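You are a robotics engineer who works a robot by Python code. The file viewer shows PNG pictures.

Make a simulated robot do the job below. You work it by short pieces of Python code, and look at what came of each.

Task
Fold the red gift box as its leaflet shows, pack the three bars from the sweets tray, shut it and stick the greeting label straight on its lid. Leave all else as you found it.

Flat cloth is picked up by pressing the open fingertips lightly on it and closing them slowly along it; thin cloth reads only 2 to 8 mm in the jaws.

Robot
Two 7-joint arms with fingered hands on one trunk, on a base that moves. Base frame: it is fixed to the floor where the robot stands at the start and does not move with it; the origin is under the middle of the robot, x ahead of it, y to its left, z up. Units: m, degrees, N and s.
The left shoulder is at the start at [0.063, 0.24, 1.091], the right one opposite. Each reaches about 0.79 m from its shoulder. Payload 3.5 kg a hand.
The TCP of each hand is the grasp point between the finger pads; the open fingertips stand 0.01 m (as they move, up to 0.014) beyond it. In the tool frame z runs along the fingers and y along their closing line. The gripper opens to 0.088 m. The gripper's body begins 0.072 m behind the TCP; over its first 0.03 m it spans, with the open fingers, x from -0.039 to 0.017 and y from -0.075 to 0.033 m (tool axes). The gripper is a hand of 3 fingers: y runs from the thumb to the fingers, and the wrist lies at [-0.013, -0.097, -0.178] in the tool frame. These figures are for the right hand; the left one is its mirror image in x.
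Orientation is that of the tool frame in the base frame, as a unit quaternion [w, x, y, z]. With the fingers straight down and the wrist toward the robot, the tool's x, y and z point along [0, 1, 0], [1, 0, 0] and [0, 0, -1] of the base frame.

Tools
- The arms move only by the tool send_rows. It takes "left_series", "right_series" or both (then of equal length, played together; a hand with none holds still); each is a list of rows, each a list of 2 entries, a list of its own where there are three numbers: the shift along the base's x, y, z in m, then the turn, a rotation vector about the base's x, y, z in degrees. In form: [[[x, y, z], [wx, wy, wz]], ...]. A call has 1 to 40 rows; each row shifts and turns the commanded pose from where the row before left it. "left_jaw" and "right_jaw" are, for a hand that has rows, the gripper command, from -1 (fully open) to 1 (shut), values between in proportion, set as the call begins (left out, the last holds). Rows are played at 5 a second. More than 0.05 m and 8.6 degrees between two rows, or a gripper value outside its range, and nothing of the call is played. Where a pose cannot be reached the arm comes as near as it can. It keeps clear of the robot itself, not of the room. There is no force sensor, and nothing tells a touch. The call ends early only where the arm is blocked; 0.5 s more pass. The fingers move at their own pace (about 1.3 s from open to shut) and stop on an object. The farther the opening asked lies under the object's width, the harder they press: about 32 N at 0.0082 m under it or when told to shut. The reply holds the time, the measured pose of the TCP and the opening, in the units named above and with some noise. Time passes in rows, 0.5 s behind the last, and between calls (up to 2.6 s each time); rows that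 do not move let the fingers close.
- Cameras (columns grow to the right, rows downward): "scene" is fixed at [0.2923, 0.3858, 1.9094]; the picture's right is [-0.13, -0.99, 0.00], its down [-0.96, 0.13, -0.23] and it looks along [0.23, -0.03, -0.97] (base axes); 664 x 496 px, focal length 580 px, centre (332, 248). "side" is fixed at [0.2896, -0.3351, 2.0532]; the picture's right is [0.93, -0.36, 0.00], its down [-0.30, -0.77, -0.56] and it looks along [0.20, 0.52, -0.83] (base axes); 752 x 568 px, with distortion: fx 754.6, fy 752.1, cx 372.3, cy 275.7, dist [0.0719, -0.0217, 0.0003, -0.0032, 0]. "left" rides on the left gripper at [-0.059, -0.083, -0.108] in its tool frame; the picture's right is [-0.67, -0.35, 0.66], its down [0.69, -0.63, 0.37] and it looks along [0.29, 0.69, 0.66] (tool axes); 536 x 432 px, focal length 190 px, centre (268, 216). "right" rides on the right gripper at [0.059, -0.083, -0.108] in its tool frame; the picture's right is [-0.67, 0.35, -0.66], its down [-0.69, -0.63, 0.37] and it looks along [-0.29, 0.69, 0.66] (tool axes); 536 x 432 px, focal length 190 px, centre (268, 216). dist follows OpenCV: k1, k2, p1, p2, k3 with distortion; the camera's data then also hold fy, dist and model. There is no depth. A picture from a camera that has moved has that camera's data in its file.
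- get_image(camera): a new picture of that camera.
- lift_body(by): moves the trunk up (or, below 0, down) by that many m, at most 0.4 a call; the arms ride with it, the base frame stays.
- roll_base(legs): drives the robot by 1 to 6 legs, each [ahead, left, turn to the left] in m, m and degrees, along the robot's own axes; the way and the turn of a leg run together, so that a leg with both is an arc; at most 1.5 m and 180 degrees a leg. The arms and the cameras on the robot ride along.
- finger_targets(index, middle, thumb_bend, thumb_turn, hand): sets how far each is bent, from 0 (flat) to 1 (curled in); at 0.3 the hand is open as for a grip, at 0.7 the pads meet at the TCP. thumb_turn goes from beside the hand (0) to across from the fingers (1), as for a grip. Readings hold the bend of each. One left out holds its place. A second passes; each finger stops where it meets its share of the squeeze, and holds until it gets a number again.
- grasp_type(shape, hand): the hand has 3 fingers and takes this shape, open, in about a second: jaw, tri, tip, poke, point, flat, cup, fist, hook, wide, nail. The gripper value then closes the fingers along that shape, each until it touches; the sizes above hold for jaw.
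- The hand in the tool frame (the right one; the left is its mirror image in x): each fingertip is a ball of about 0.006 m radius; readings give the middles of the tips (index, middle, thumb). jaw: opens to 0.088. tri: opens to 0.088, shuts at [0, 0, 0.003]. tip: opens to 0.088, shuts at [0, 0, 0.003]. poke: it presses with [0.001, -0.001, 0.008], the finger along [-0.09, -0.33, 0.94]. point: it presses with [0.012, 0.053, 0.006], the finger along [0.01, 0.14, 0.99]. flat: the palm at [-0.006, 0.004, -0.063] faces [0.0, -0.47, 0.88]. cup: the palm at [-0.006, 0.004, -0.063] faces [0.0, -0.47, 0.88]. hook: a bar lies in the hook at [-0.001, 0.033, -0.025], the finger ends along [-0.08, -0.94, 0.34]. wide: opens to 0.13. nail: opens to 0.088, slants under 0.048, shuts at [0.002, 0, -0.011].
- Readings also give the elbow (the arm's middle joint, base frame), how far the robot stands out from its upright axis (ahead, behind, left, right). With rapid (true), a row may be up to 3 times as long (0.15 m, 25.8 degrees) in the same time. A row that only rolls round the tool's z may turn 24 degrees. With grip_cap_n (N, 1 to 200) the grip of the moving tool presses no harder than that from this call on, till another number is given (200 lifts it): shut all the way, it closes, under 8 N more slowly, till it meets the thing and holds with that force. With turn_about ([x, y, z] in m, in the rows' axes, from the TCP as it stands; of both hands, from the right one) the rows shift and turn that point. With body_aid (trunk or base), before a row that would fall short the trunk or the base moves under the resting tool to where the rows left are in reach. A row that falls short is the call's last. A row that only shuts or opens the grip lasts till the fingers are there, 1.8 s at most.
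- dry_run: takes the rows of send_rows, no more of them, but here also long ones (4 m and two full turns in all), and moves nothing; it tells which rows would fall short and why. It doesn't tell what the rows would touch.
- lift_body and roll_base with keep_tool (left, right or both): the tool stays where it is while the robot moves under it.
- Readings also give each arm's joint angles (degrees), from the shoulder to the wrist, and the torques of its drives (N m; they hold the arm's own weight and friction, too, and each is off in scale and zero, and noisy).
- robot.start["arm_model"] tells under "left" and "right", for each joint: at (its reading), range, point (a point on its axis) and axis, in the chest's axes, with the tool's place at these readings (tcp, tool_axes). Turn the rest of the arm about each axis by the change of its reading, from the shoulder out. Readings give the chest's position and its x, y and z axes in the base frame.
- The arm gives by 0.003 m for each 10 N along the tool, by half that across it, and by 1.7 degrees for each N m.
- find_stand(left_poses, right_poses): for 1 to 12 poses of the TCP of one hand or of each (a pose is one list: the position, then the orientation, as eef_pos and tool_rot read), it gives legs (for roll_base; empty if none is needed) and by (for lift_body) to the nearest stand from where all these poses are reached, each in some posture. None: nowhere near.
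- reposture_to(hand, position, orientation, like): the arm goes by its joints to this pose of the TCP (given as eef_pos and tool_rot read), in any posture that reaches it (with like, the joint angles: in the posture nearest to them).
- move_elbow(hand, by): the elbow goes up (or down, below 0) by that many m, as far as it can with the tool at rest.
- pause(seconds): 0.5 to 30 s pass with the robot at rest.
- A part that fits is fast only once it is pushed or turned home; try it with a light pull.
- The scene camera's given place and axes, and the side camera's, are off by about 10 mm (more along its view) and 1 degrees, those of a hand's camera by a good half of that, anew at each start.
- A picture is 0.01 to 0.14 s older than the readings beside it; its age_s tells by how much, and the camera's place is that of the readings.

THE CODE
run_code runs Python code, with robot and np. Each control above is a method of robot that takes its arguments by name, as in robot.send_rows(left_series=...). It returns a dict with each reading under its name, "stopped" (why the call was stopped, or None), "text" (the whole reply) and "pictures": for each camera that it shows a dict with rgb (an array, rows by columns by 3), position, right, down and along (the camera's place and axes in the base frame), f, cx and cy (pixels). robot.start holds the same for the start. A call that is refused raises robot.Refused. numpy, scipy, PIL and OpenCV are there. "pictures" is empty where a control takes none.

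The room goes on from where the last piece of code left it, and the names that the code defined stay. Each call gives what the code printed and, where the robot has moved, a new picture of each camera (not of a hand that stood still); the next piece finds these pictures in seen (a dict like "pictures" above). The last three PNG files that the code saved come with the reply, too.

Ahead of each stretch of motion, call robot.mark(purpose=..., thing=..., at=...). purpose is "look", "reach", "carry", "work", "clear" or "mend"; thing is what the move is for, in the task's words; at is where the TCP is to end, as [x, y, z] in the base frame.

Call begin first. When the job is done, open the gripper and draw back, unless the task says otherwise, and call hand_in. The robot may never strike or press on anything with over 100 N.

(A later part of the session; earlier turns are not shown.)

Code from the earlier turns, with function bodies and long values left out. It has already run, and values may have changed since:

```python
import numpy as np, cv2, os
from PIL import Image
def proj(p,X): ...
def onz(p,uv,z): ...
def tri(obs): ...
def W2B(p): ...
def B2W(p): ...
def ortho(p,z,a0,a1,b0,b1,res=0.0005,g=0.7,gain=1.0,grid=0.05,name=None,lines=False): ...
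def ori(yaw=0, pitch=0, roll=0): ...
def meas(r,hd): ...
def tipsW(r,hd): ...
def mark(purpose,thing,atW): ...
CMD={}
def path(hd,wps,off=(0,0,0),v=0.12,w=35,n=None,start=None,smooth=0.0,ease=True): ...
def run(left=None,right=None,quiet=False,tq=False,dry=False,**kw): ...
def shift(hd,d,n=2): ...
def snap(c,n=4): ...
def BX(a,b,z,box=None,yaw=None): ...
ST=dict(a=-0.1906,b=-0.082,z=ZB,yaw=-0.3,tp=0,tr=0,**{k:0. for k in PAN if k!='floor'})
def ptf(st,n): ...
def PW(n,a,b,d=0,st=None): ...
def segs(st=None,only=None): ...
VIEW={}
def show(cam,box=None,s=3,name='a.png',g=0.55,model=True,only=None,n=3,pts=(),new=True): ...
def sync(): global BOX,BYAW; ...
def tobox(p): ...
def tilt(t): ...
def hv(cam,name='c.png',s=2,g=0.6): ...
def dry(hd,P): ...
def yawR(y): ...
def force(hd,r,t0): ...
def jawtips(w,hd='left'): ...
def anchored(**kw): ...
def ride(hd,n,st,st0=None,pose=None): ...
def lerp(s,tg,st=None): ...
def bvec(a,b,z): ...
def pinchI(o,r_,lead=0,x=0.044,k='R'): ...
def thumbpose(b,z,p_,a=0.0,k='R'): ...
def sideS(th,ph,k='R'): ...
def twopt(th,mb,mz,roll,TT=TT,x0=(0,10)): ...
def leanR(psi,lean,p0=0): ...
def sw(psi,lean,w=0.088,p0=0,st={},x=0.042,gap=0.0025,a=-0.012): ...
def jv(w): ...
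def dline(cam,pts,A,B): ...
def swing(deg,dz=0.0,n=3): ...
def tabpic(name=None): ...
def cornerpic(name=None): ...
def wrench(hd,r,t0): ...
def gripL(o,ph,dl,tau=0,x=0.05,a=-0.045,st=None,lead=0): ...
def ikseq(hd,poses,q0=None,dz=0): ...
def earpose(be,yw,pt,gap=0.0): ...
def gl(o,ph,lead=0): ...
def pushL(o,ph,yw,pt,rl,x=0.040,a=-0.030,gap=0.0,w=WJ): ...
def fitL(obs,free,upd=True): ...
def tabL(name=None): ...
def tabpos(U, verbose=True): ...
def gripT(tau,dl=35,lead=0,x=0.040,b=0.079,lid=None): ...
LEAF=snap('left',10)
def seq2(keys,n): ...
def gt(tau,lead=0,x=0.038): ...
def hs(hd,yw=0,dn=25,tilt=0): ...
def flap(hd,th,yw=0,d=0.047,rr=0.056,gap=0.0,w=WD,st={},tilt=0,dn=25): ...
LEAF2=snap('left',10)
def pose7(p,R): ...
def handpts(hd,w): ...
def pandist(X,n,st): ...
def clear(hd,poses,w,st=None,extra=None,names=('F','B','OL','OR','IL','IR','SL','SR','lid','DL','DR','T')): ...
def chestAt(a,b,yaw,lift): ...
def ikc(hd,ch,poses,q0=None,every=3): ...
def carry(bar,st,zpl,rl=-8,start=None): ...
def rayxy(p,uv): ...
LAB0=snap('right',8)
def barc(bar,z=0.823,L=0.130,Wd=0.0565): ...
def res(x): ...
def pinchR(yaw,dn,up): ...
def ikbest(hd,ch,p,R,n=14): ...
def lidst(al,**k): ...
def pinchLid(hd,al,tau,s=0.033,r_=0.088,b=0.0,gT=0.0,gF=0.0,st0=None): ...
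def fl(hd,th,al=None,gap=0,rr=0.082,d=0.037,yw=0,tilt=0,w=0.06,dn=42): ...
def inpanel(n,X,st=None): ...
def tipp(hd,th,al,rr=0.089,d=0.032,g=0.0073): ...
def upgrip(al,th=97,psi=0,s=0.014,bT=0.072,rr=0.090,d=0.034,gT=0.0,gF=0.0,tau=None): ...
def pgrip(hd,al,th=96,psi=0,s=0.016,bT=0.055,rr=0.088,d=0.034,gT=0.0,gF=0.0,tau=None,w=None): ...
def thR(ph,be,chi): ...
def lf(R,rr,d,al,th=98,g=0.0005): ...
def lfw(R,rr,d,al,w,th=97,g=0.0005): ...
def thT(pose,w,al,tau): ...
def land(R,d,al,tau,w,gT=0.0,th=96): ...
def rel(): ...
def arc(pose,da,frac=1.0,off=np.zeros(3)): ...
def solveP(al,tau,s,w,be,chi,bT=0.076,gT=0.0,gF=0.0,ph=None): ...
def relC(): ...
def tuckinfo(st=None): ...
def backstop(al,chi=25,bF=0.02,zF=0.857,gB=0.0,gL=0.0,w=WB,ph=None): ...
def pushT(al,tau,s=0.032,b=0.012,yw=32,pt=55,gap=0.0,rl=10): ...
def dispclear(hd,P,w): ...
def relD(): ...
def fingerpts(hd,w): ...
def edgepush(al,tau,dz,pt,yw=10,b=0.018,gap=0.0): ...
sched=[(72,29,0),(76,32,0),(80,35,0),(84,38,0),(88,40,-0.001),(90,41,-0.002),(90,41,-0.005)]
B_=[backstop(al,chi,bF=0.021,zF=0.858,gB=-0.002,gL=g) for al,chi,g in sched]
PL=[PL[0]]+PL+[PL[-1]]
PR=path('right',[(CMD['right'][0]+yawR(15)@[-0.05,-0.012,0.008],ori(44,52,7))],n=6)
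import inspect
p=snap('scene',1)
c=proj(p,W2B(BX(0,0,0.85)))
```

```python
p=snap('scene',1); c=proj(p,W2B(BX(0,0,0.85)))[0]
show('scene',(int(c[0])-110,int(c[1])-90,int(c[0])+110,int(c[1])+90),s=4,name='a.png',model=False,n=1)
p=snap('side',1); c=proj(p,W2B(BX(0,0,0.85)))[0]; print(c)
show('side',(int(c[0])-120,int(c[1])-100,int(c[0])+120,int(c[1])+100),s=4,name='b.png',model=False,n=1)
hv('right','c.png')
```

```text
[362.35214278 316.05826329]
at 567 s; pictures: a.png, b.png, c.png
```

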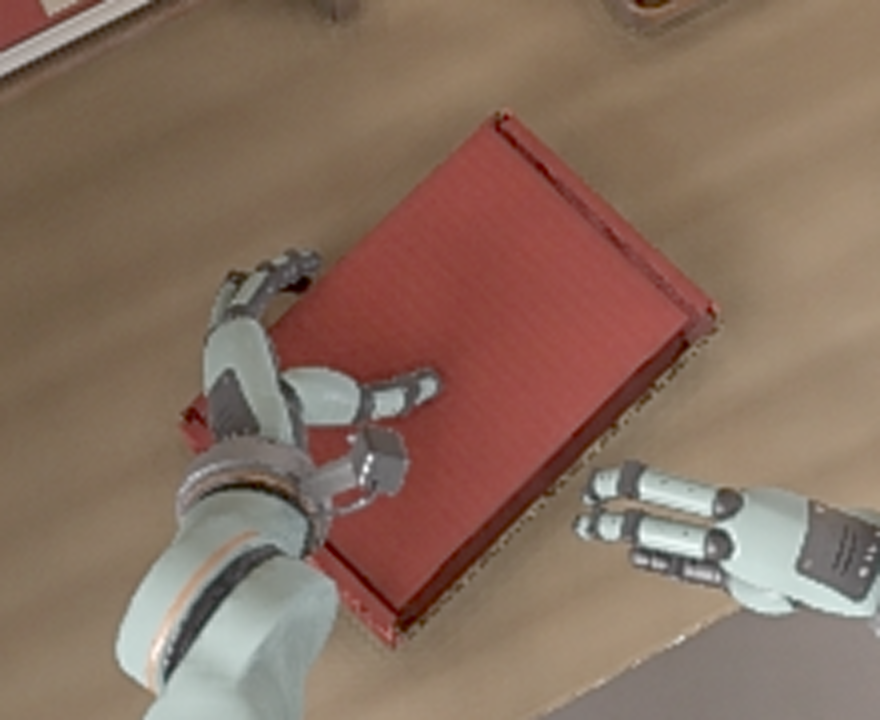

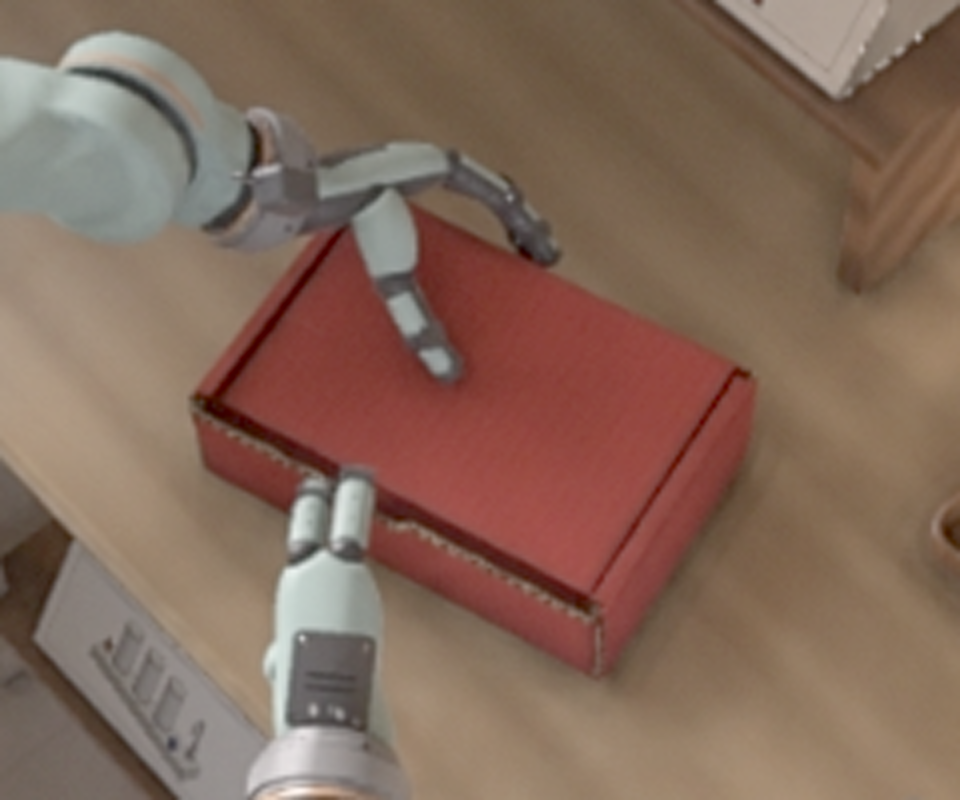

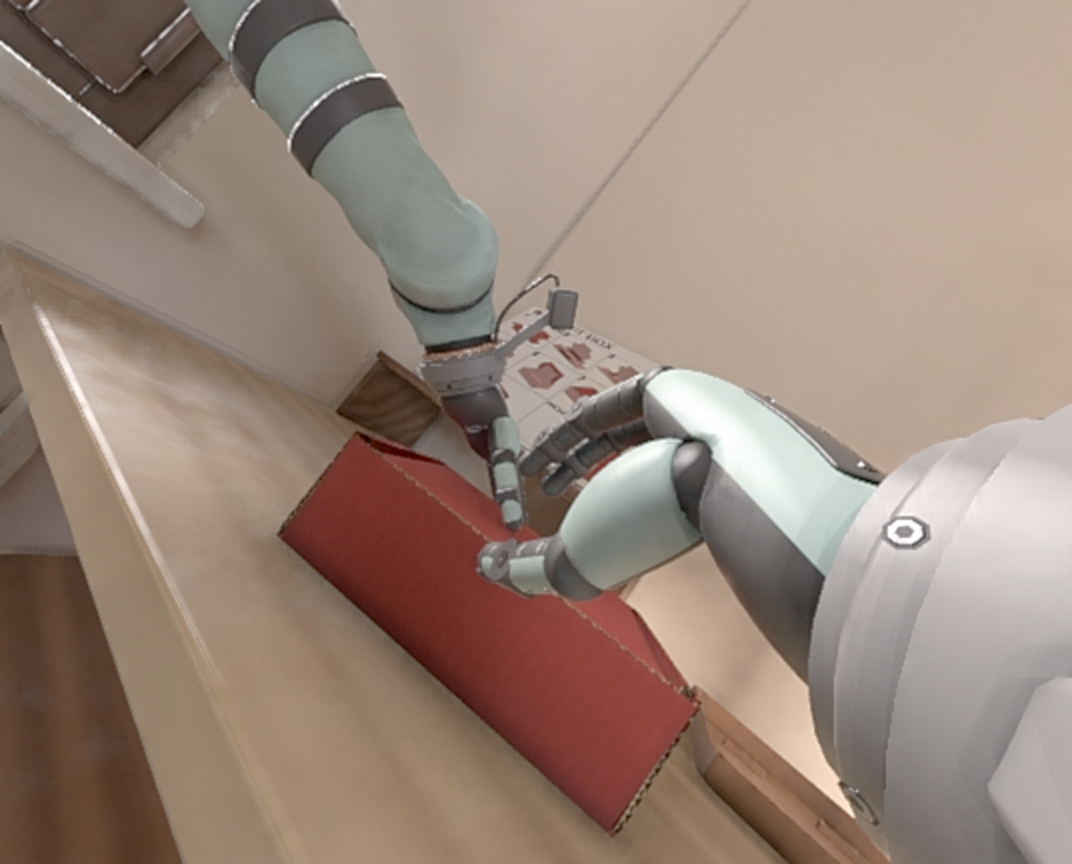

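```python
p0,R0=CMD['left']
tgt=p0+yawR(ST['yaw'])@np.array([0.006,0.006,0.035])
mark('clear','gift box lid',tgt)
P=path('left',[(p0+np.array([0.001,0,0.012]),None),(tgt,None)],v=0.035)
print(len(P))
r=run(left=P)
show('scene',(232,166,452,346),s=4,name='a.png',model=False,n=2)
show('side',(242,216,482,416),s=4,name='b.png',model=False,n=2)
hv('right','c.png')
```

```text
7
L t569.0 p[-0.0257 -0.1702  0.9019] ypr[ 25.6 -13.6 -48.2] w0.0734 err[ 0.6 -2.1 -0.7] 0.3deg
   q [ 67  49 -65  77  84 -32  80] elb [-0.39  0.08  1.08] bend [0.38, 0.37, 0.36, 0.98] tips [[0.0149, -0.1645, 0.8966], [0.0117, -0.1563, 0.8855], [-0.0669, -0.1835, 0.9068]]
at 569 s; pictures: scene, left, side, a.png, b.png, c.png
```

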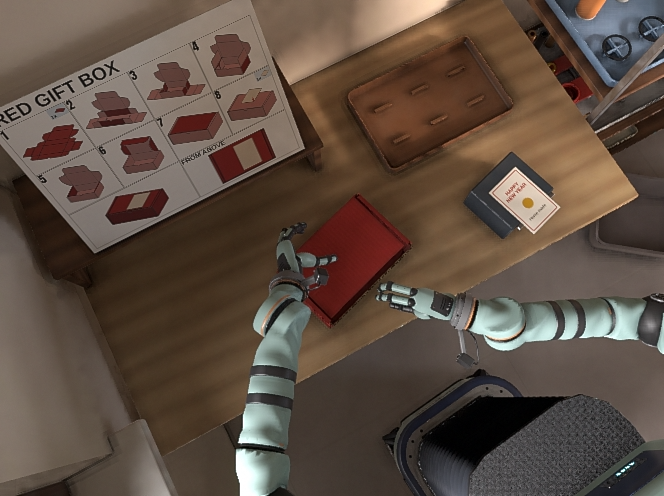

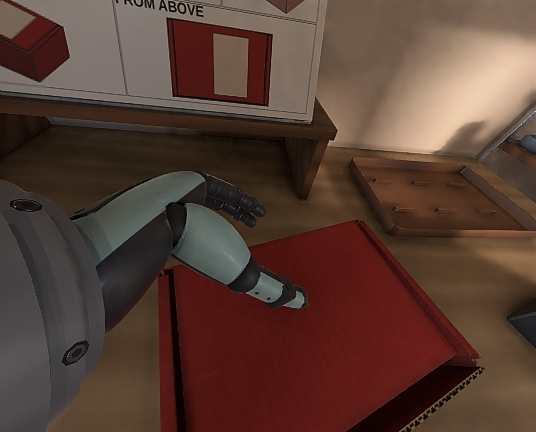

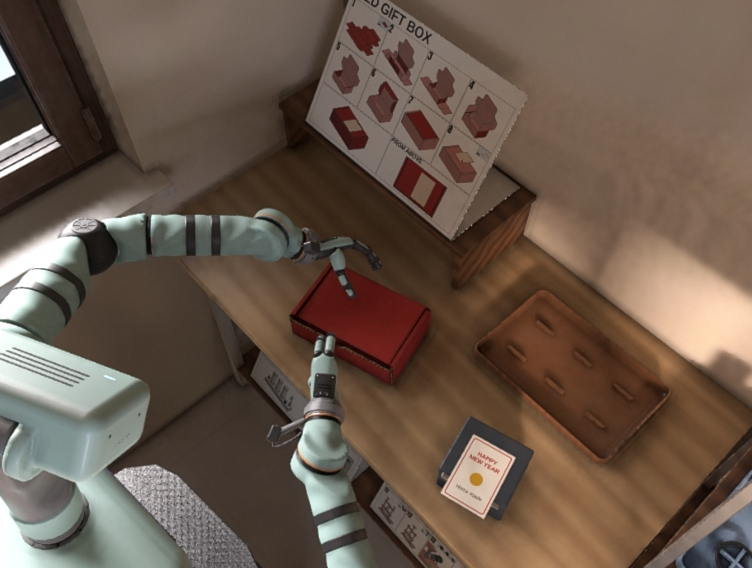

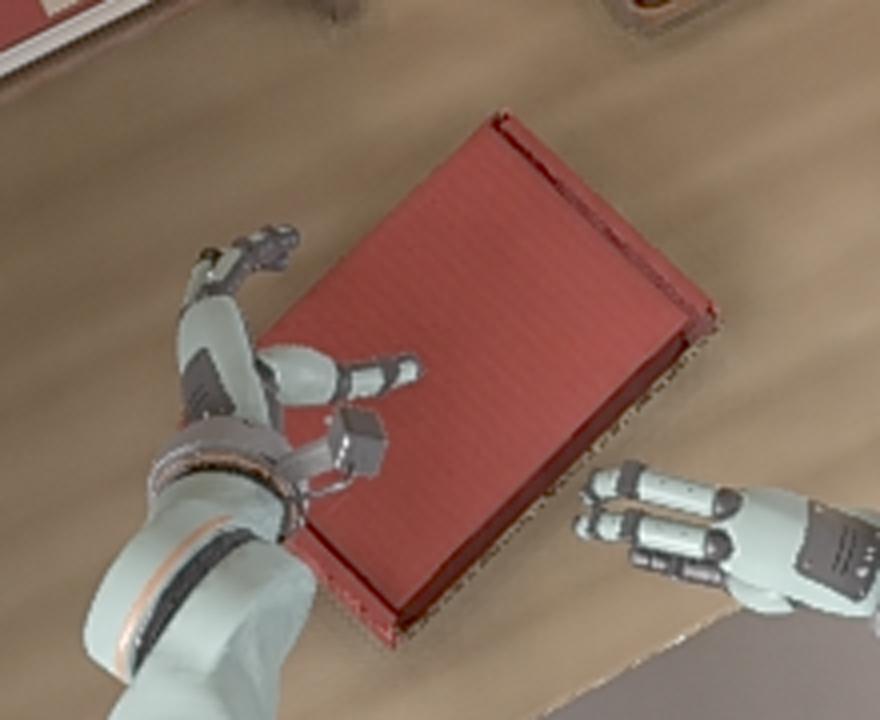

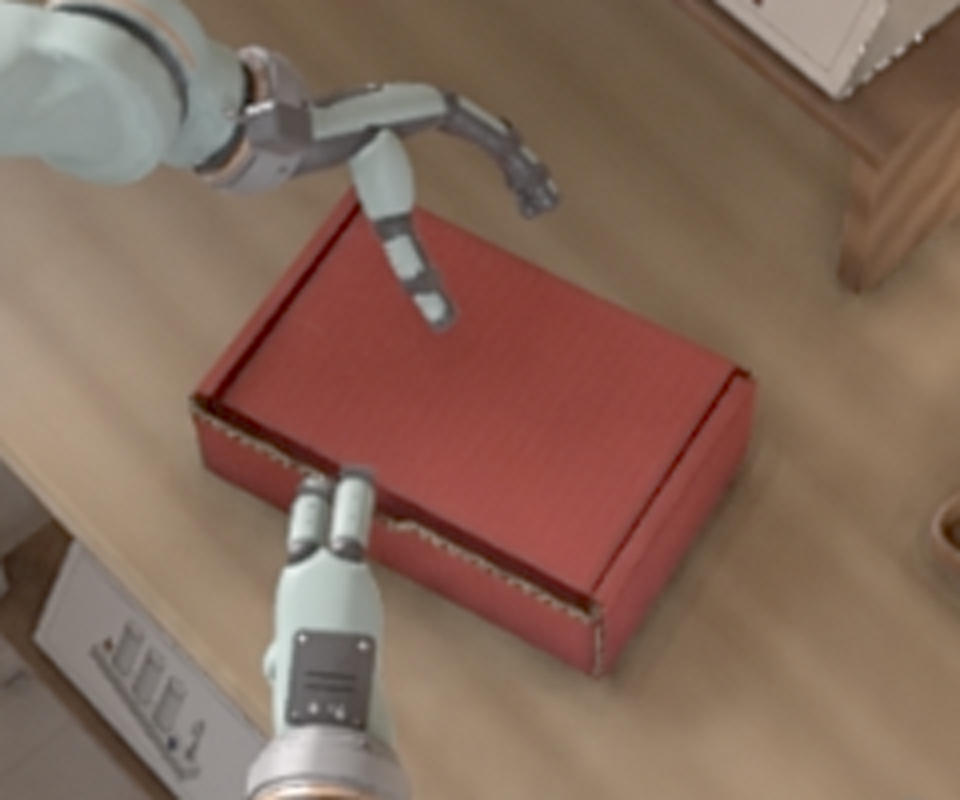

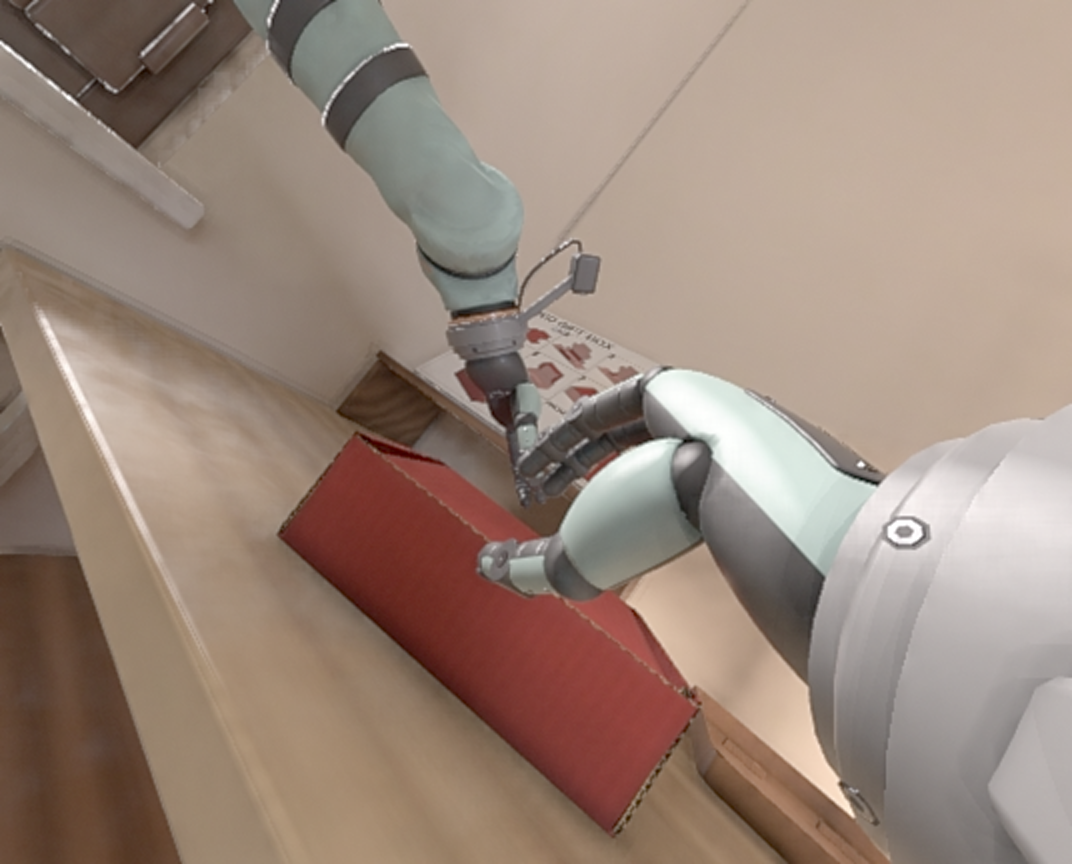

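```python
show('left',(140,190,536,432),s=3,name='a.png',model=False,n=4)
show('right',(120,190,380,432),s=4,name='b.png',model=False,n=4)
show('side',(280,250,445,395),s=6,name='c.png',model=False,n=6)
```

```text
at 569 s; pictures: a.png, b.png, c.png
```

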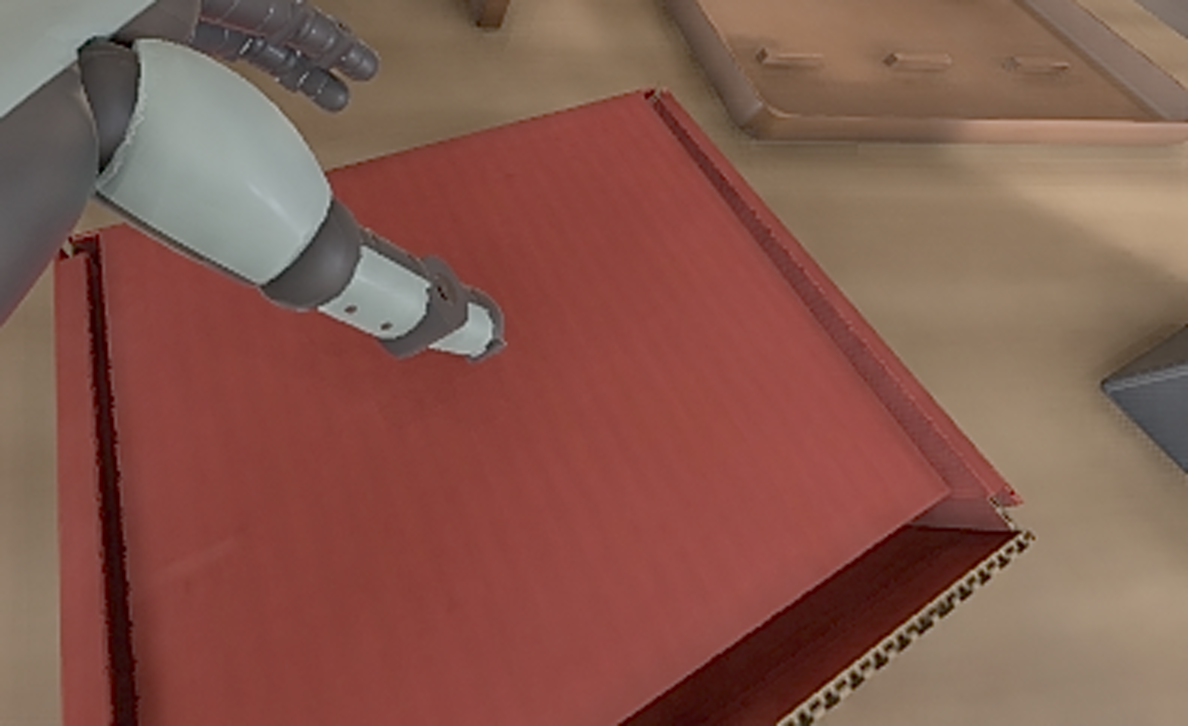

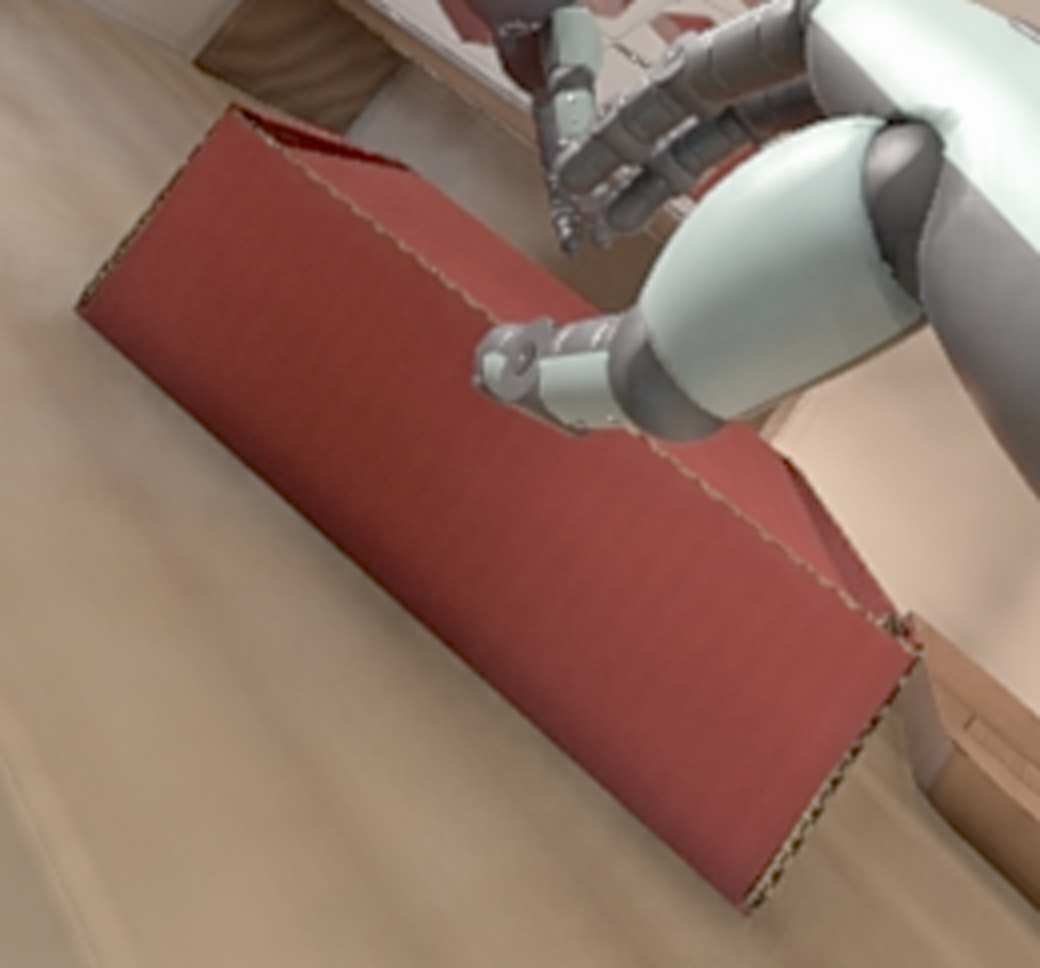

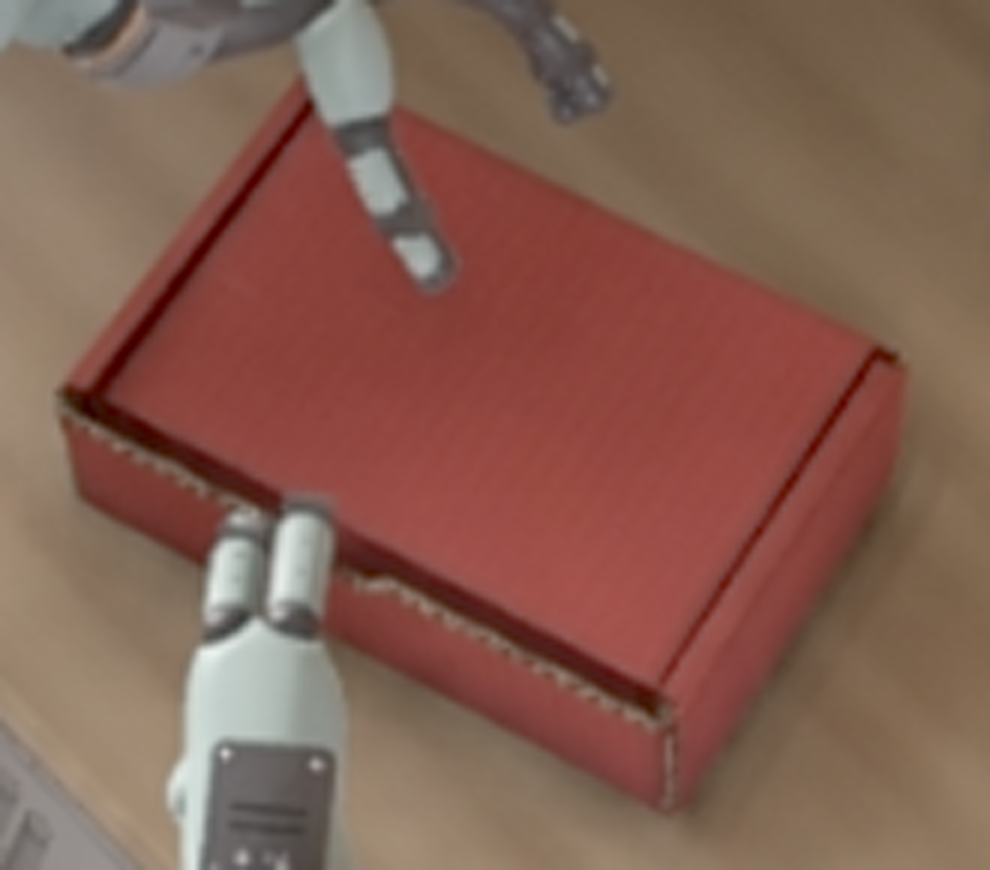

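```python
show('scene',(270,185,420,335),s=6,name='a.png',model=False,n=6)
def T3(obs):
    X,e=tri([(VIEW[c][0],np.array(VIEW[c][1](*uv))) for c,uv in obs]); Xw=B2W(X); return np.round(Xw,4),np.round(tobox(Xw),4),e
print('lid FR',T3([('left',(950,490)),('side',(657,688))]))
print('lid BR',T3([('left',(644,92)),('side',(873,347)),('right',(783,455))]))
print('F top R',T3([('left',(1034,537)),('side',(665,727)),('right',(918,657))]))
print('OR front top',T3([('left',(1022,500)),('side',(683,703))]))
print('OR back top',T3([('left',(666,92)),('side',(907,372))]))
print('F top L',T3([('side',(60,408)),('right',(233,105))]))
print('F bot L',T3([('side',(78,495)),('right',(78,312))]))
print('F bot R',T3([('side',(668,815)),('right',(748,912))]))
```

```text
lid FR (array([-0.0991, -0.3177,  0.8618]), array([-0.0652, -0.0975,  0.8618]), [array([-0.2, -0.9]), array([-0.3,  0.2])])
lid BR (array([ 0.0301, -0.2815,  0.8689]), array([ 0.0689, -0.0962,  0.8689]), [array([ 2.4, -0. ]), array([0.9, 0.1]), array([-2.2, -0.9])])
F top R (array([-0.1092, -0.3311,  0.8677]), array([-0.0785, -0.1078,  0.8677]), [array([ 3.4, -2.5]), array([-0.5,  0.7]), array([-3. , -0.4])])
OR front top (array([-0.1012, -0.3291,  0.8697]), array([-0.0703, -0.1079,  0.8697]), [array([-0.8, -3.3]), array([-1. ,  0.6])])
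OR back top (array([ 0.0331, -0.2918,  0.8645]), array([ 0.0691, -0.1069,  0.8645]), [array([0.1, 0.5]), array([ 0.1, -0.3])])
F top L (array([-0.1697, -0.1278,  0.8716]), array([-0.084 ,  0.1043,  0.8716]), [array([0.1, 0. ]), array([-0.1, -0.1])])
F bot L (array([-0.1634, -0.1215,  0.8012]), array([-0.0762,  0.1087,  0.8012]), [array([1. , 0.2]), array([-1.4, -1.1])])
F bot R (array([-0.1048, -0.3314,  0.8029]), array([-0.0744, -0.1092,  0.8029]), [array([0.2, 0.6]), array([-0.5, -1.7])])
at 569 s; pictures: a.png
```

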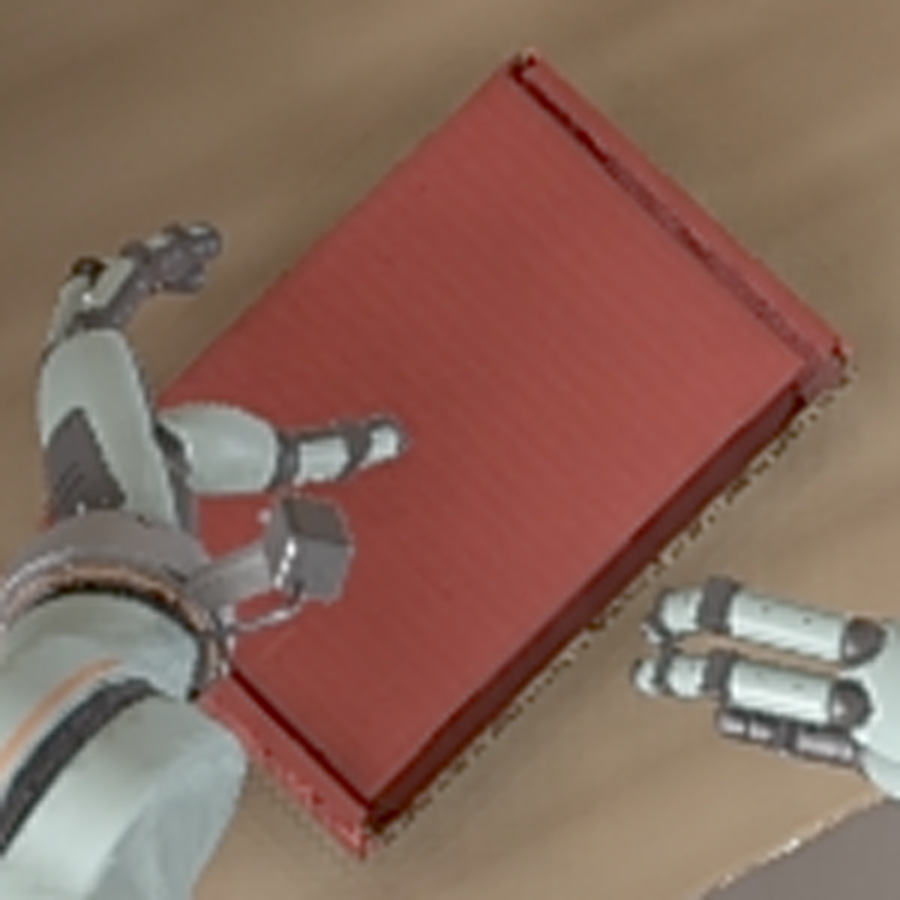

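```python
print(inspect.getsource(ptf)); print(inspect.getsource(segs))
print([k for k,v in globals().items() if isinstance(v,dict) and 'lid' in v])
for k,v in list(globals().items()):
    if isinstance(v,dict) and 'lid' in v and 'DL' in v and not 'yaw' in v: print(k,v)
print(type(LEAF),type(LEAF2),type(LAB0))
show('left',(60,0,340,140),s=5,name='a.png',model=False,n=6)
```

```text
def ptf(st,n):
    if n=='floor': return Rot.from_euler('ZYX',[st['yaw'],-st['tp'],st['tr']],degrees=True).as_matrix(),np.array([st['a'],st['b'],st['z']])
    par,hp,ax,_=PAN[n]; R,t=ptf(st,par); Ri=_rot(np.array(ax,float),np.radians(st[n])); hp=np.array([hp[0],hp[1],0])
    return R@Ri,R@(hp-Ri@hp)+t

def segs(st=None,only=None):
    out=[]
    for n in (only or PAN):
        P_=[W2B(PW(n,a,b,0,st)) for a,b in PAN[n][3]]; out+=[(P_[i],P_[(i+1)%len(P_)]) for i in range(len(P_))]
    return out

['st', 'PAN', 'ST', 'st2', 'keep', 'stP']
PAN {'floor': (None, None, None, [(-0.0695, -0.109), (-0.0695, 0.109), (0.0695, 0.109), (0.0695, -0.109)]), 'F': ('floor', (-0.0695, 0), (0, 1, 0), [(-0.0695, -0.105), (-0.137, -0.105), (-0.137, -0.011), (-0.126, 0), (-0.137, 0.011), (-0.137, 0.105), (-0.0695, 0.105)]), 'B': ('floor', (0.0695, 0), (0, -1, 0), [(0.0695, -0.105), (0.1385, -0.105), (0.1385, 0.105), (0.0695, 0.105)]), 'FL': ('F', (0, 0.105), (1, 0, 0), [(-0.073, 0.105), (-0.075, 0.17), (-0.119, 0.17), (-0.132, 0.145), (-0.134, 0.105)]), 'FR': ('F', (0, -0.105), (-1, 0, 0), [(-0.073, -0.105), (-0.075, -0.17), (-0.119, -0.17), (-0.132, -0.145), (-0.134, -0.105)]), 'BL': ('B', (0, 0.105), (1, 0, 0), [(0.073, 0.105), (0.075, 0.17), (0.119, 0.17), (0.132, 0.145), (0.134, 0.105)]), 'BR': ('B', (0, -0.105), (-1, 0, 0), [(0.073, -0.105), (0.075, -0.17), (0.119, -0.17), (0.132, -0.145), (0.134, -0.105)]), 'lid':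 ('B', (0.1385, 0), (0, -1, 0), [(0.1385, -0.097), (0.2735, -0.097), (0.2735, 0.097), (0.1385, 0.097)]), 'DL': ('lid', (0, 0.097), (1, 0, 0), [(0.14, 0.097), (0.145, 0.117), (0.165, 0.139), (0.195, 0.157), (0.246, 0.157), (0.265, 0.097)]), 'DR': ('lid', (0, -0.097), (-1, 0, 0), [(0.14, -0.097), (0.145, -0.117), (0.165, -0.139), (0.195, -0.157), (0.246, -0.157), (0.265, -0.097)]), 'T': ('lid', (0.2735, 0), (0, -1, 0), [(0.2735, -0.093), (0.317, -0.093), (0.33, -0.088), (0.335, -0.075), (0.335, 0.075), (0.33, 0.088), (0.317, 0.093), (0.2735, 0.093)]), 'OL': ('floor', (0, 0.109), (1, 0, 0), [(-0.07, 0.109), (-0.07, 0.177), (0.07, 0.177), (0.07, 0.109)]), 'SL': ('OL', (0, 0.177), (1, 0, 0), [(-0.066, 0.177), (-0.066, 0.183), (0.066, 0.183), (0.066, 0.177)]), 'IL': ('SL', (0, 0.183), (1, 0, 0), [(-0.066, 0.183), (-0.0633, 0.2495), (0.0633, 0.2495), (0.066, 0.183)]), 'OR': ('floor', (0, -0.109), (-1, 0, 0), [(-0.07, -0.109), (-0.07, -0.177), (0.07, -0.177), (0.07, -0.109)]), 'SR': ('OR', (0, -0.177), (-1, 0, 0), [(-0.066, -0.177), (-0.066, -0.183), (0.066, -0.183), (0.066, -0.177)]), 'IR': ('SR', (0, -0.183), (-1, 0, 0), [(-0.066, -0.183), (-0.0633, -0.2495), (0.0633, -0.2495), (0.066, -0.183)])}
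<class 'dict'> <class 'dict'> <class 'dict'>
at 569 s; pictures: a.png
```

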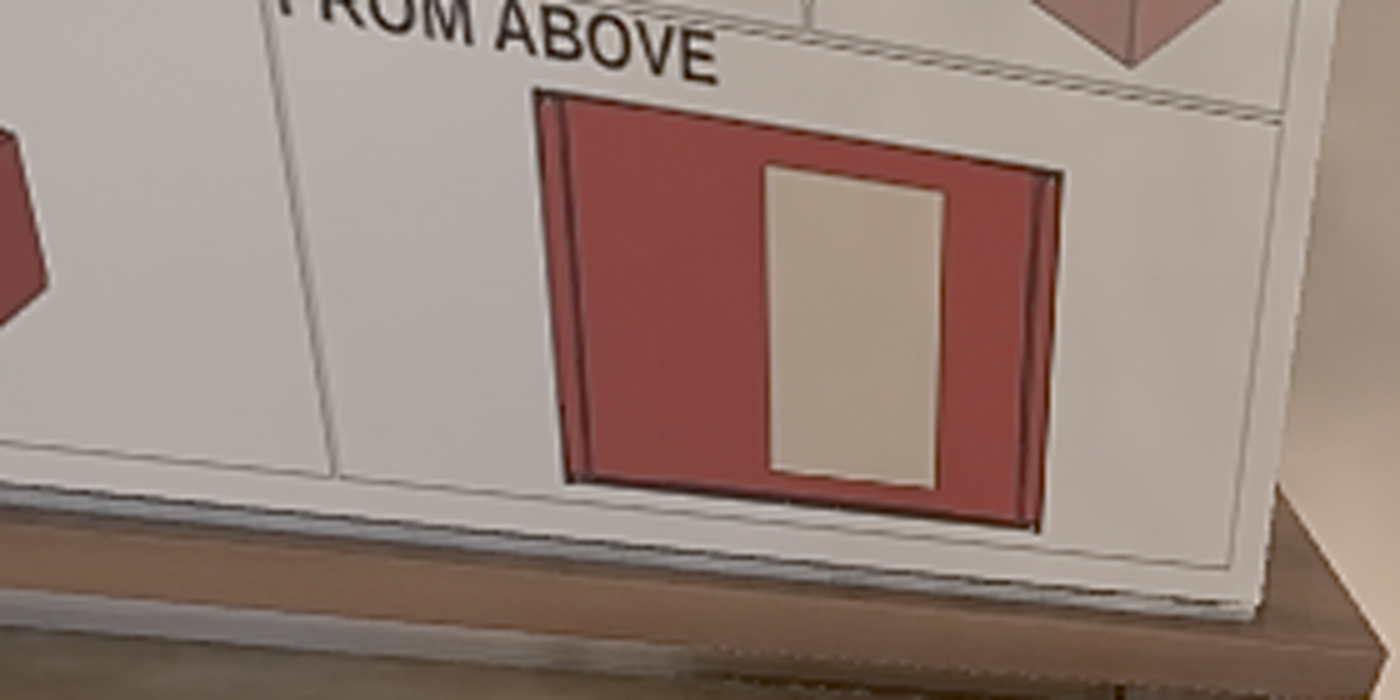

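```python
Hm=cv2.getPerspectiveTransform(np.float32([[535,90],[1064,172],[1040,531],[567,484]]),np.float32([[0.071,0.1105],[0.071,-0.1105],[-0.071,-0.1105],[-0.071,0.1105]]))
L=cv2.perspectiveTransform(np.float32([[[765,165],[946,191],[936,489],[771,467]]]),Hm)[0]; print(np.round(L,4),L.mean(0))
show('left',(140,190,536,432),s=3,name=None,model=False,n=4)
obs=[('left',(950,490),'lid',0.2735,-0.097),('left',(644,92),'lid',0.1385,-0.097),('left',(100,236),'lid',0.1385,0.097),
 ('side',(657,688),'lid',0.2735,-0.097),('side',(873,347),'lid',0.1385,-0.097),('side',(105,397),'lid',0.2735,0.097),
 ('scene',(803,360),'lid',0.2735,-0.097),('scene',(508,72),'lid',0.1385,-0.097),('scene',(372,800),'lid',0.2735,0.097),
 ('side',(665,727),'F',-0.137,-0.105),('side',(60,408),'F',-0.137,0.105),('right',(918,657),'F',-0.137,-0.105),('right',(233,105),'F',-0.137,0.105),
 ('right',(78,312),'F',-0.0695,0.107),('right',(748,912),'F',-0.0695,-0.107),('side',(78,495),'F',-0.0695,0.107),('side',(668,815),'F',-0.0695,-0.107),('left',(1034,537),'F',-0.137,-0.105)]
fitL(obs,['a','b','yaw','lid','B','F'])
print(ST)
show('scene',(270,185,420,335),s=6,name='a.png',model=True,only=['lid','F','OL','OR'],n=2)
show('left',(140,190,536,432),s=3,name='b.png',model=True,only=['lid','F','OL','OR'],n=2)
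```

```text
[[ 0.0576  0.0189]
 [ 0.058  -0.0587]
 [-0.0575 -0.0587]
 [-0.0555  0.0187]] [ 0.00064638 -0.0199445 ]
{'a': -0.0691, 'b': -0.2076, 'yaw': 16.8471, 'lid': 97.3947, 'B': 86.444, 'F': 86.2134} [ 0.4 -0.6  1.4 -0.8  3.1 -0.5 -0.2  0.4 -0.2 -1.1  0.7  1.6  0.4  0.5
 -1.  -0.   0.9 -0.4 -1.2 -0.3  0.2  1.1 -3.6 -3.3 -1.4  1.7 -2.   0.2
 -2.2 -2.2  0.9  2.2 -0.2  0.2  4.1 -2. ]
{'a': -0.06908254935186403, 'b': -0.2075932158440414, 'z': 0.802, 'yaw': 16.847069997698377, 'tp': 0, 'tr': 0, 'F': 86.2134108697791, 'B': 86.44404832860788, 'FL': 87.5536459918667, 'FR': 88, 'BL': 84, 'BR': 88, 'lid': 97.394665527456, 'DL': 88, 'DR': 86.91596766203823, 'T': 88, 'OL': 90, 'SL': 90, 'IL': 90, 'OR': 90, 'SR': 88, 'IR': 92}
at 569 s; pictures: a.png, b.png
```

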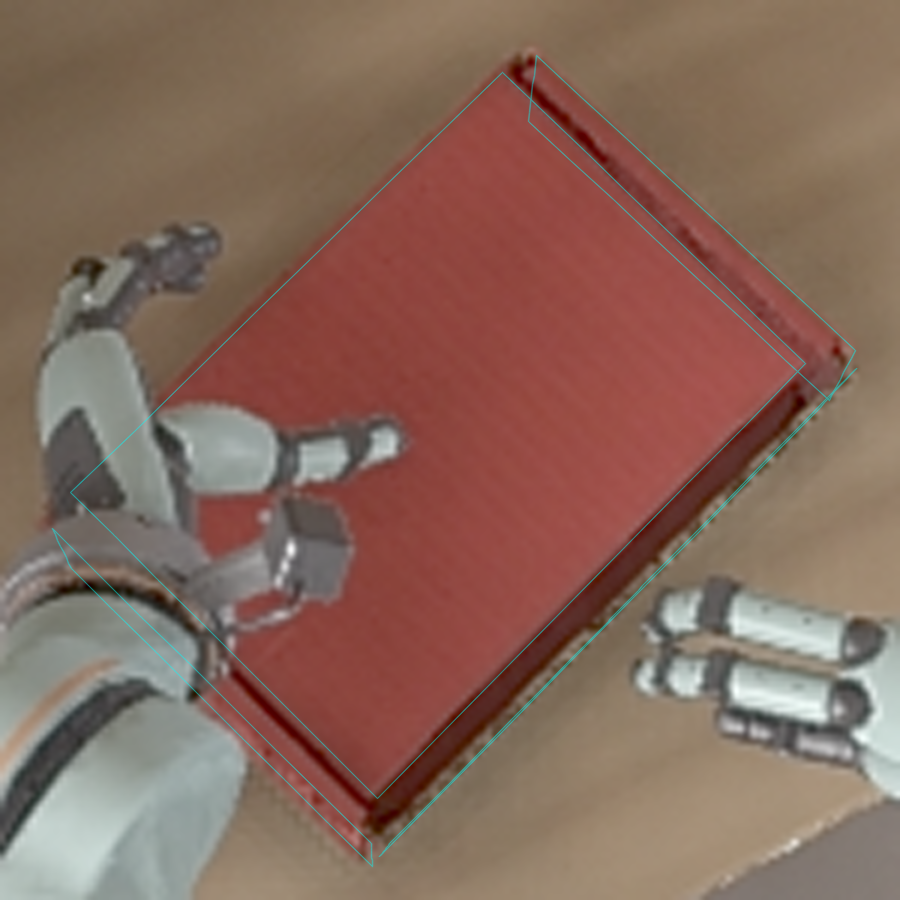

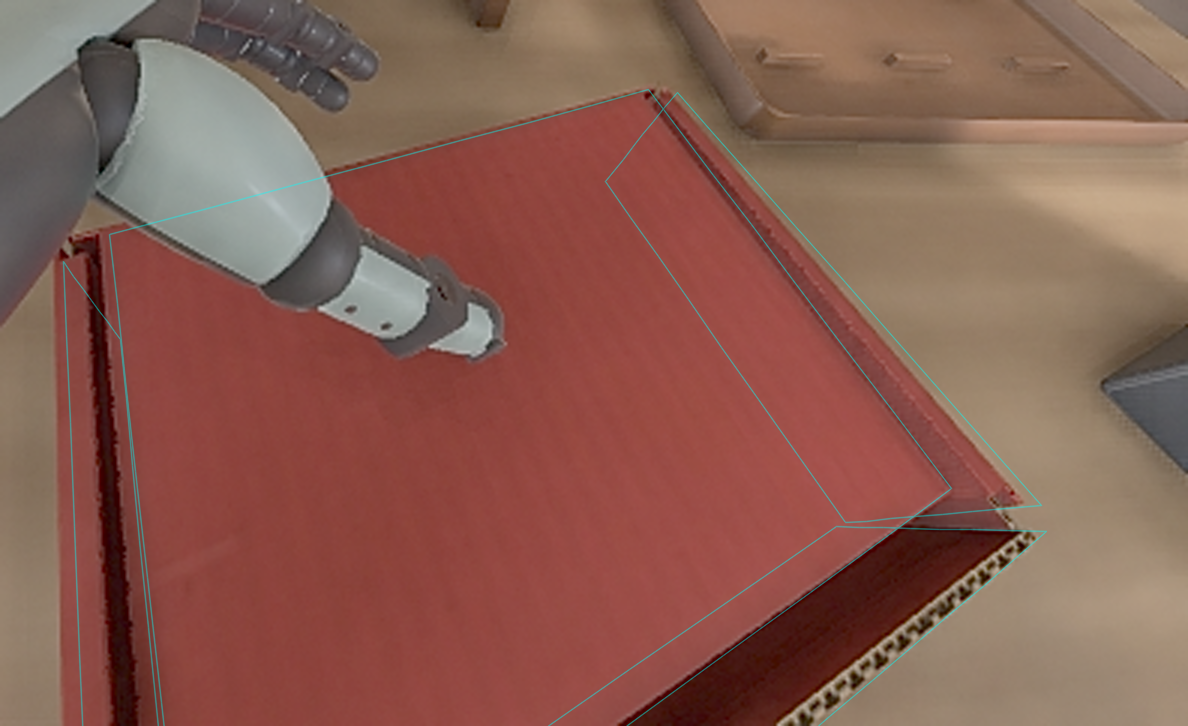

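```python
show('scene',(455,140,575,250),s=8,name='a.png',model=False,n=8,g=0.8)
show('side',(425,405,545,530),s=8,name='b.png',model=False,n=8,g=0.8)
ps=VIEW['scene'][0]; pd=VIEW['side'][0]
i1=ortho(ps,0.8747,-0.23,-0.02,-0.67,-0.45,res=0.0004,g=0.8,grid=0.02); i2=ortho(pd,0.8747,-0.23,-0.02,-0.67,-0.45,res=0.0004,g=0.8,grid=0.02)
Image.fromarray(np.hstack([i1,i2])).save('c.png')
```

```text
at 569 s; pictures: a.png, b.png, c.png
```

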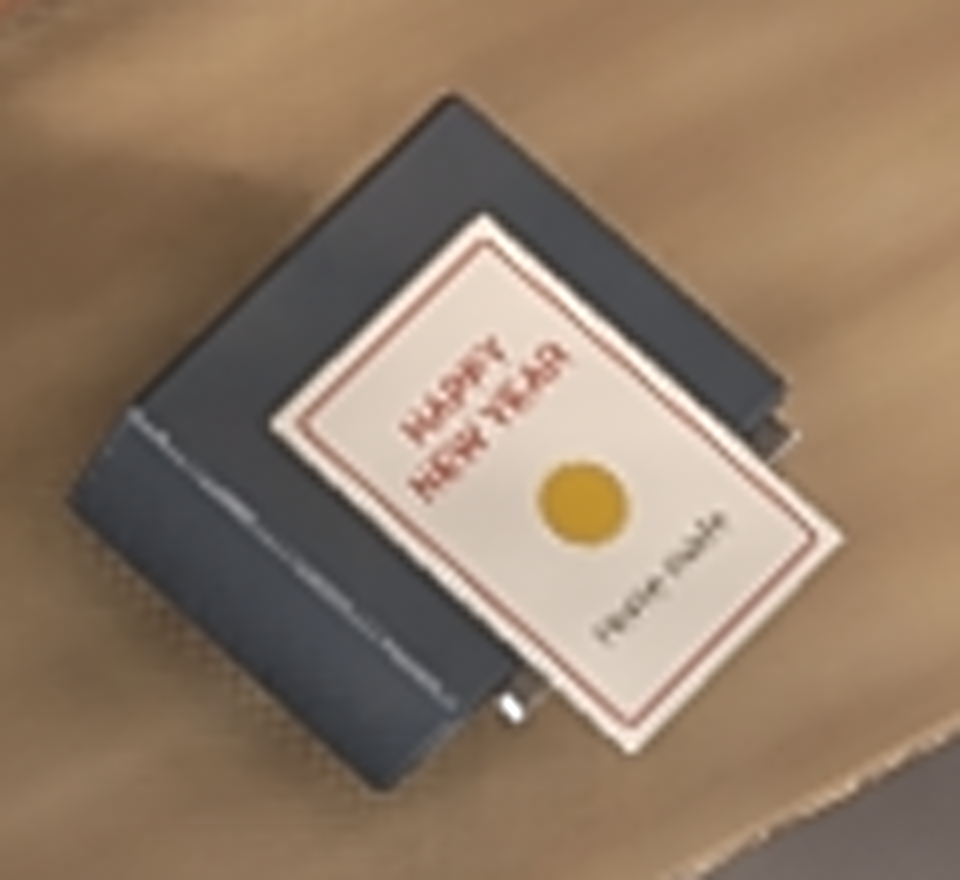

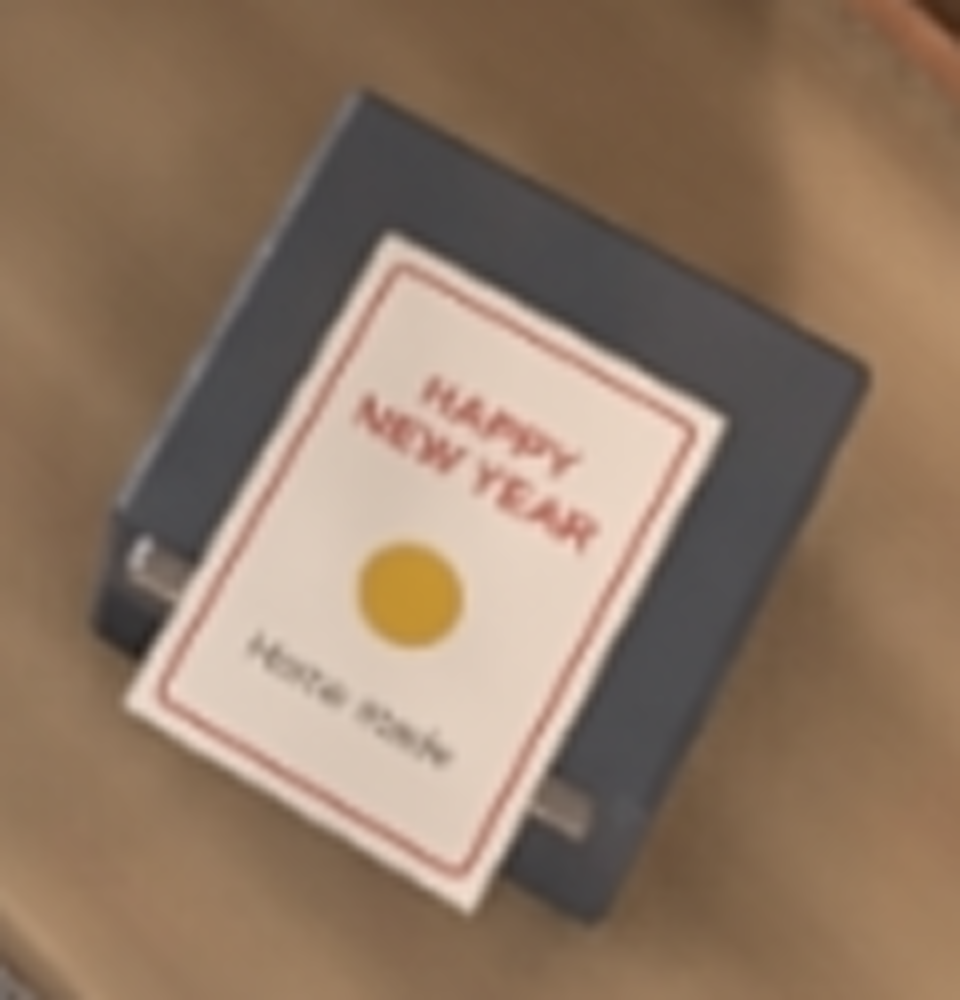

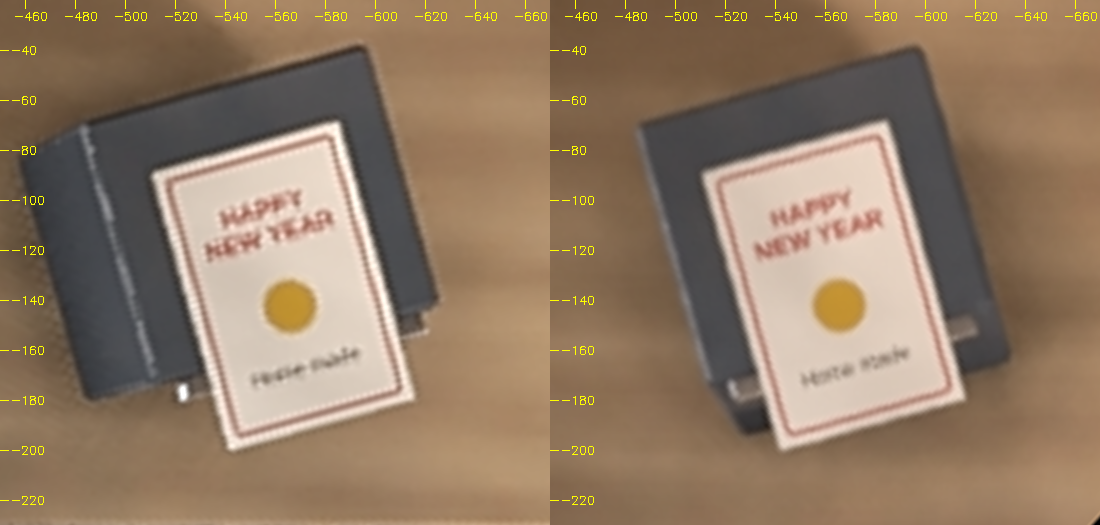

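```python
def T3w(obs):
    X,e=tri([(VIEW[c][0],np.array(VIEW[c][1](*uv))) for c,uv in obs]); return B2W(X),e
LC={}
for k,u1,u2 in [('TL',(268,425),(387,228)),('TR',(484,211),(732,417)),('BR',(846,539),(472,917)),('BL',(631,757),(122,704))]:
    LC[k],e=T3w([('scene',u1),('side',u2)]); print(k,np.round(LC[k],4),e)
for k,u1,u2 in [('barL',(515,725),(130,570)),('barR',(803,437),(580,840)),('topBL',(135,408),(357,88)),('topBR',(453,92),(873,372))]:
    print(k,T3w([('scene',u1),('side',u2)]))
u=(LC['TL']+LC['TR']-LC['BL']-LC['BR'])/2; print(u,np.linalg.norm(u),np.degrees(np.arctan2(u[1],u[0])))
H,rad=handpts('right',0.001); print(np.round(np.c_[H,rad],4))
```

```text
TL [-0.0892 -0.5099  0.8756] [array([-0. , -0.1]), array([-0.1,  0.1])]
TR [-0.0678 -0.585   0.8765] [array([-0. , -0.2]), array([-0.2,  0.1])]
BR [-0.1796 -0.6165  0.8739] [array([-0. , -0.1]), array([-0.1,  0. ])]
BL [-0.2002 -0.5416  0.8741] [array([-0. , -0.2]), array([-0.2,  0.1])]
barL (array([-0.17959132, -0.52314647,  0.8715667 ]), [array([-0.1, -0.5]), array([-0.5,  0.3])])
barR (array([-0.15352267, -0.62101479,  0.87539309]), [array([0., 0.]), array([ 0., -0.])])
topBL (array([-0.07029115, -0.48428325,  0.8747329 ]), [array([0. , 0.1]), array([ 0.1, -0. ])])
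topBR (array([-0.0371235 , -0.59754462,  0.87153243]), [array([-0. , -0.1]), array([-0.1,  0. ])])
[0.11144432 0.03163822 0.00206736] 0.11586668290657776 15.848850811548145
[[ 0.005   0.0065  0.003   0.0065]
 [ 0.005   0.0148 -0.011   0.0075]
 [ 0.008   0.0276 -0.028   0.008 ]
 [ 0.008   0.028  -0.043   0.008 ]
 [ 0.008   0.03   -0.058   0.01  ]
 [-0.009   0.0065  0.003   0.0065]
 [-0.009   0.0148 -0.011   0.0075]
 [-0.012   0.0276 -0.028   0.008 ]
 [-0.012   0.028  -0.043   0.008 ]
 [-0.012   0.03   -0.058   0.01  ]
 [ 0.     -0.0065  0.002   0.0065]
 [ 0.     -0.0115 -0.013   0.0075]
 [ 0.     -0.0152 -0.03    0.009 ]
 [ 0.002  -0.022  -0.055   0.014 ]
 [-0.002   0.005  -0.08    0.02  ]
 [-0.002  -0.025  -0.098   0.024 ]
 [-0.008  -0.05   -0.12    0.036 ]
 [-0.013  -0.097  -0.178   0.05  ]
 [ 0.059  -0.083  -0.108   0.022 ]]
at 569 s; pictures: none, as the robot has not moved
```

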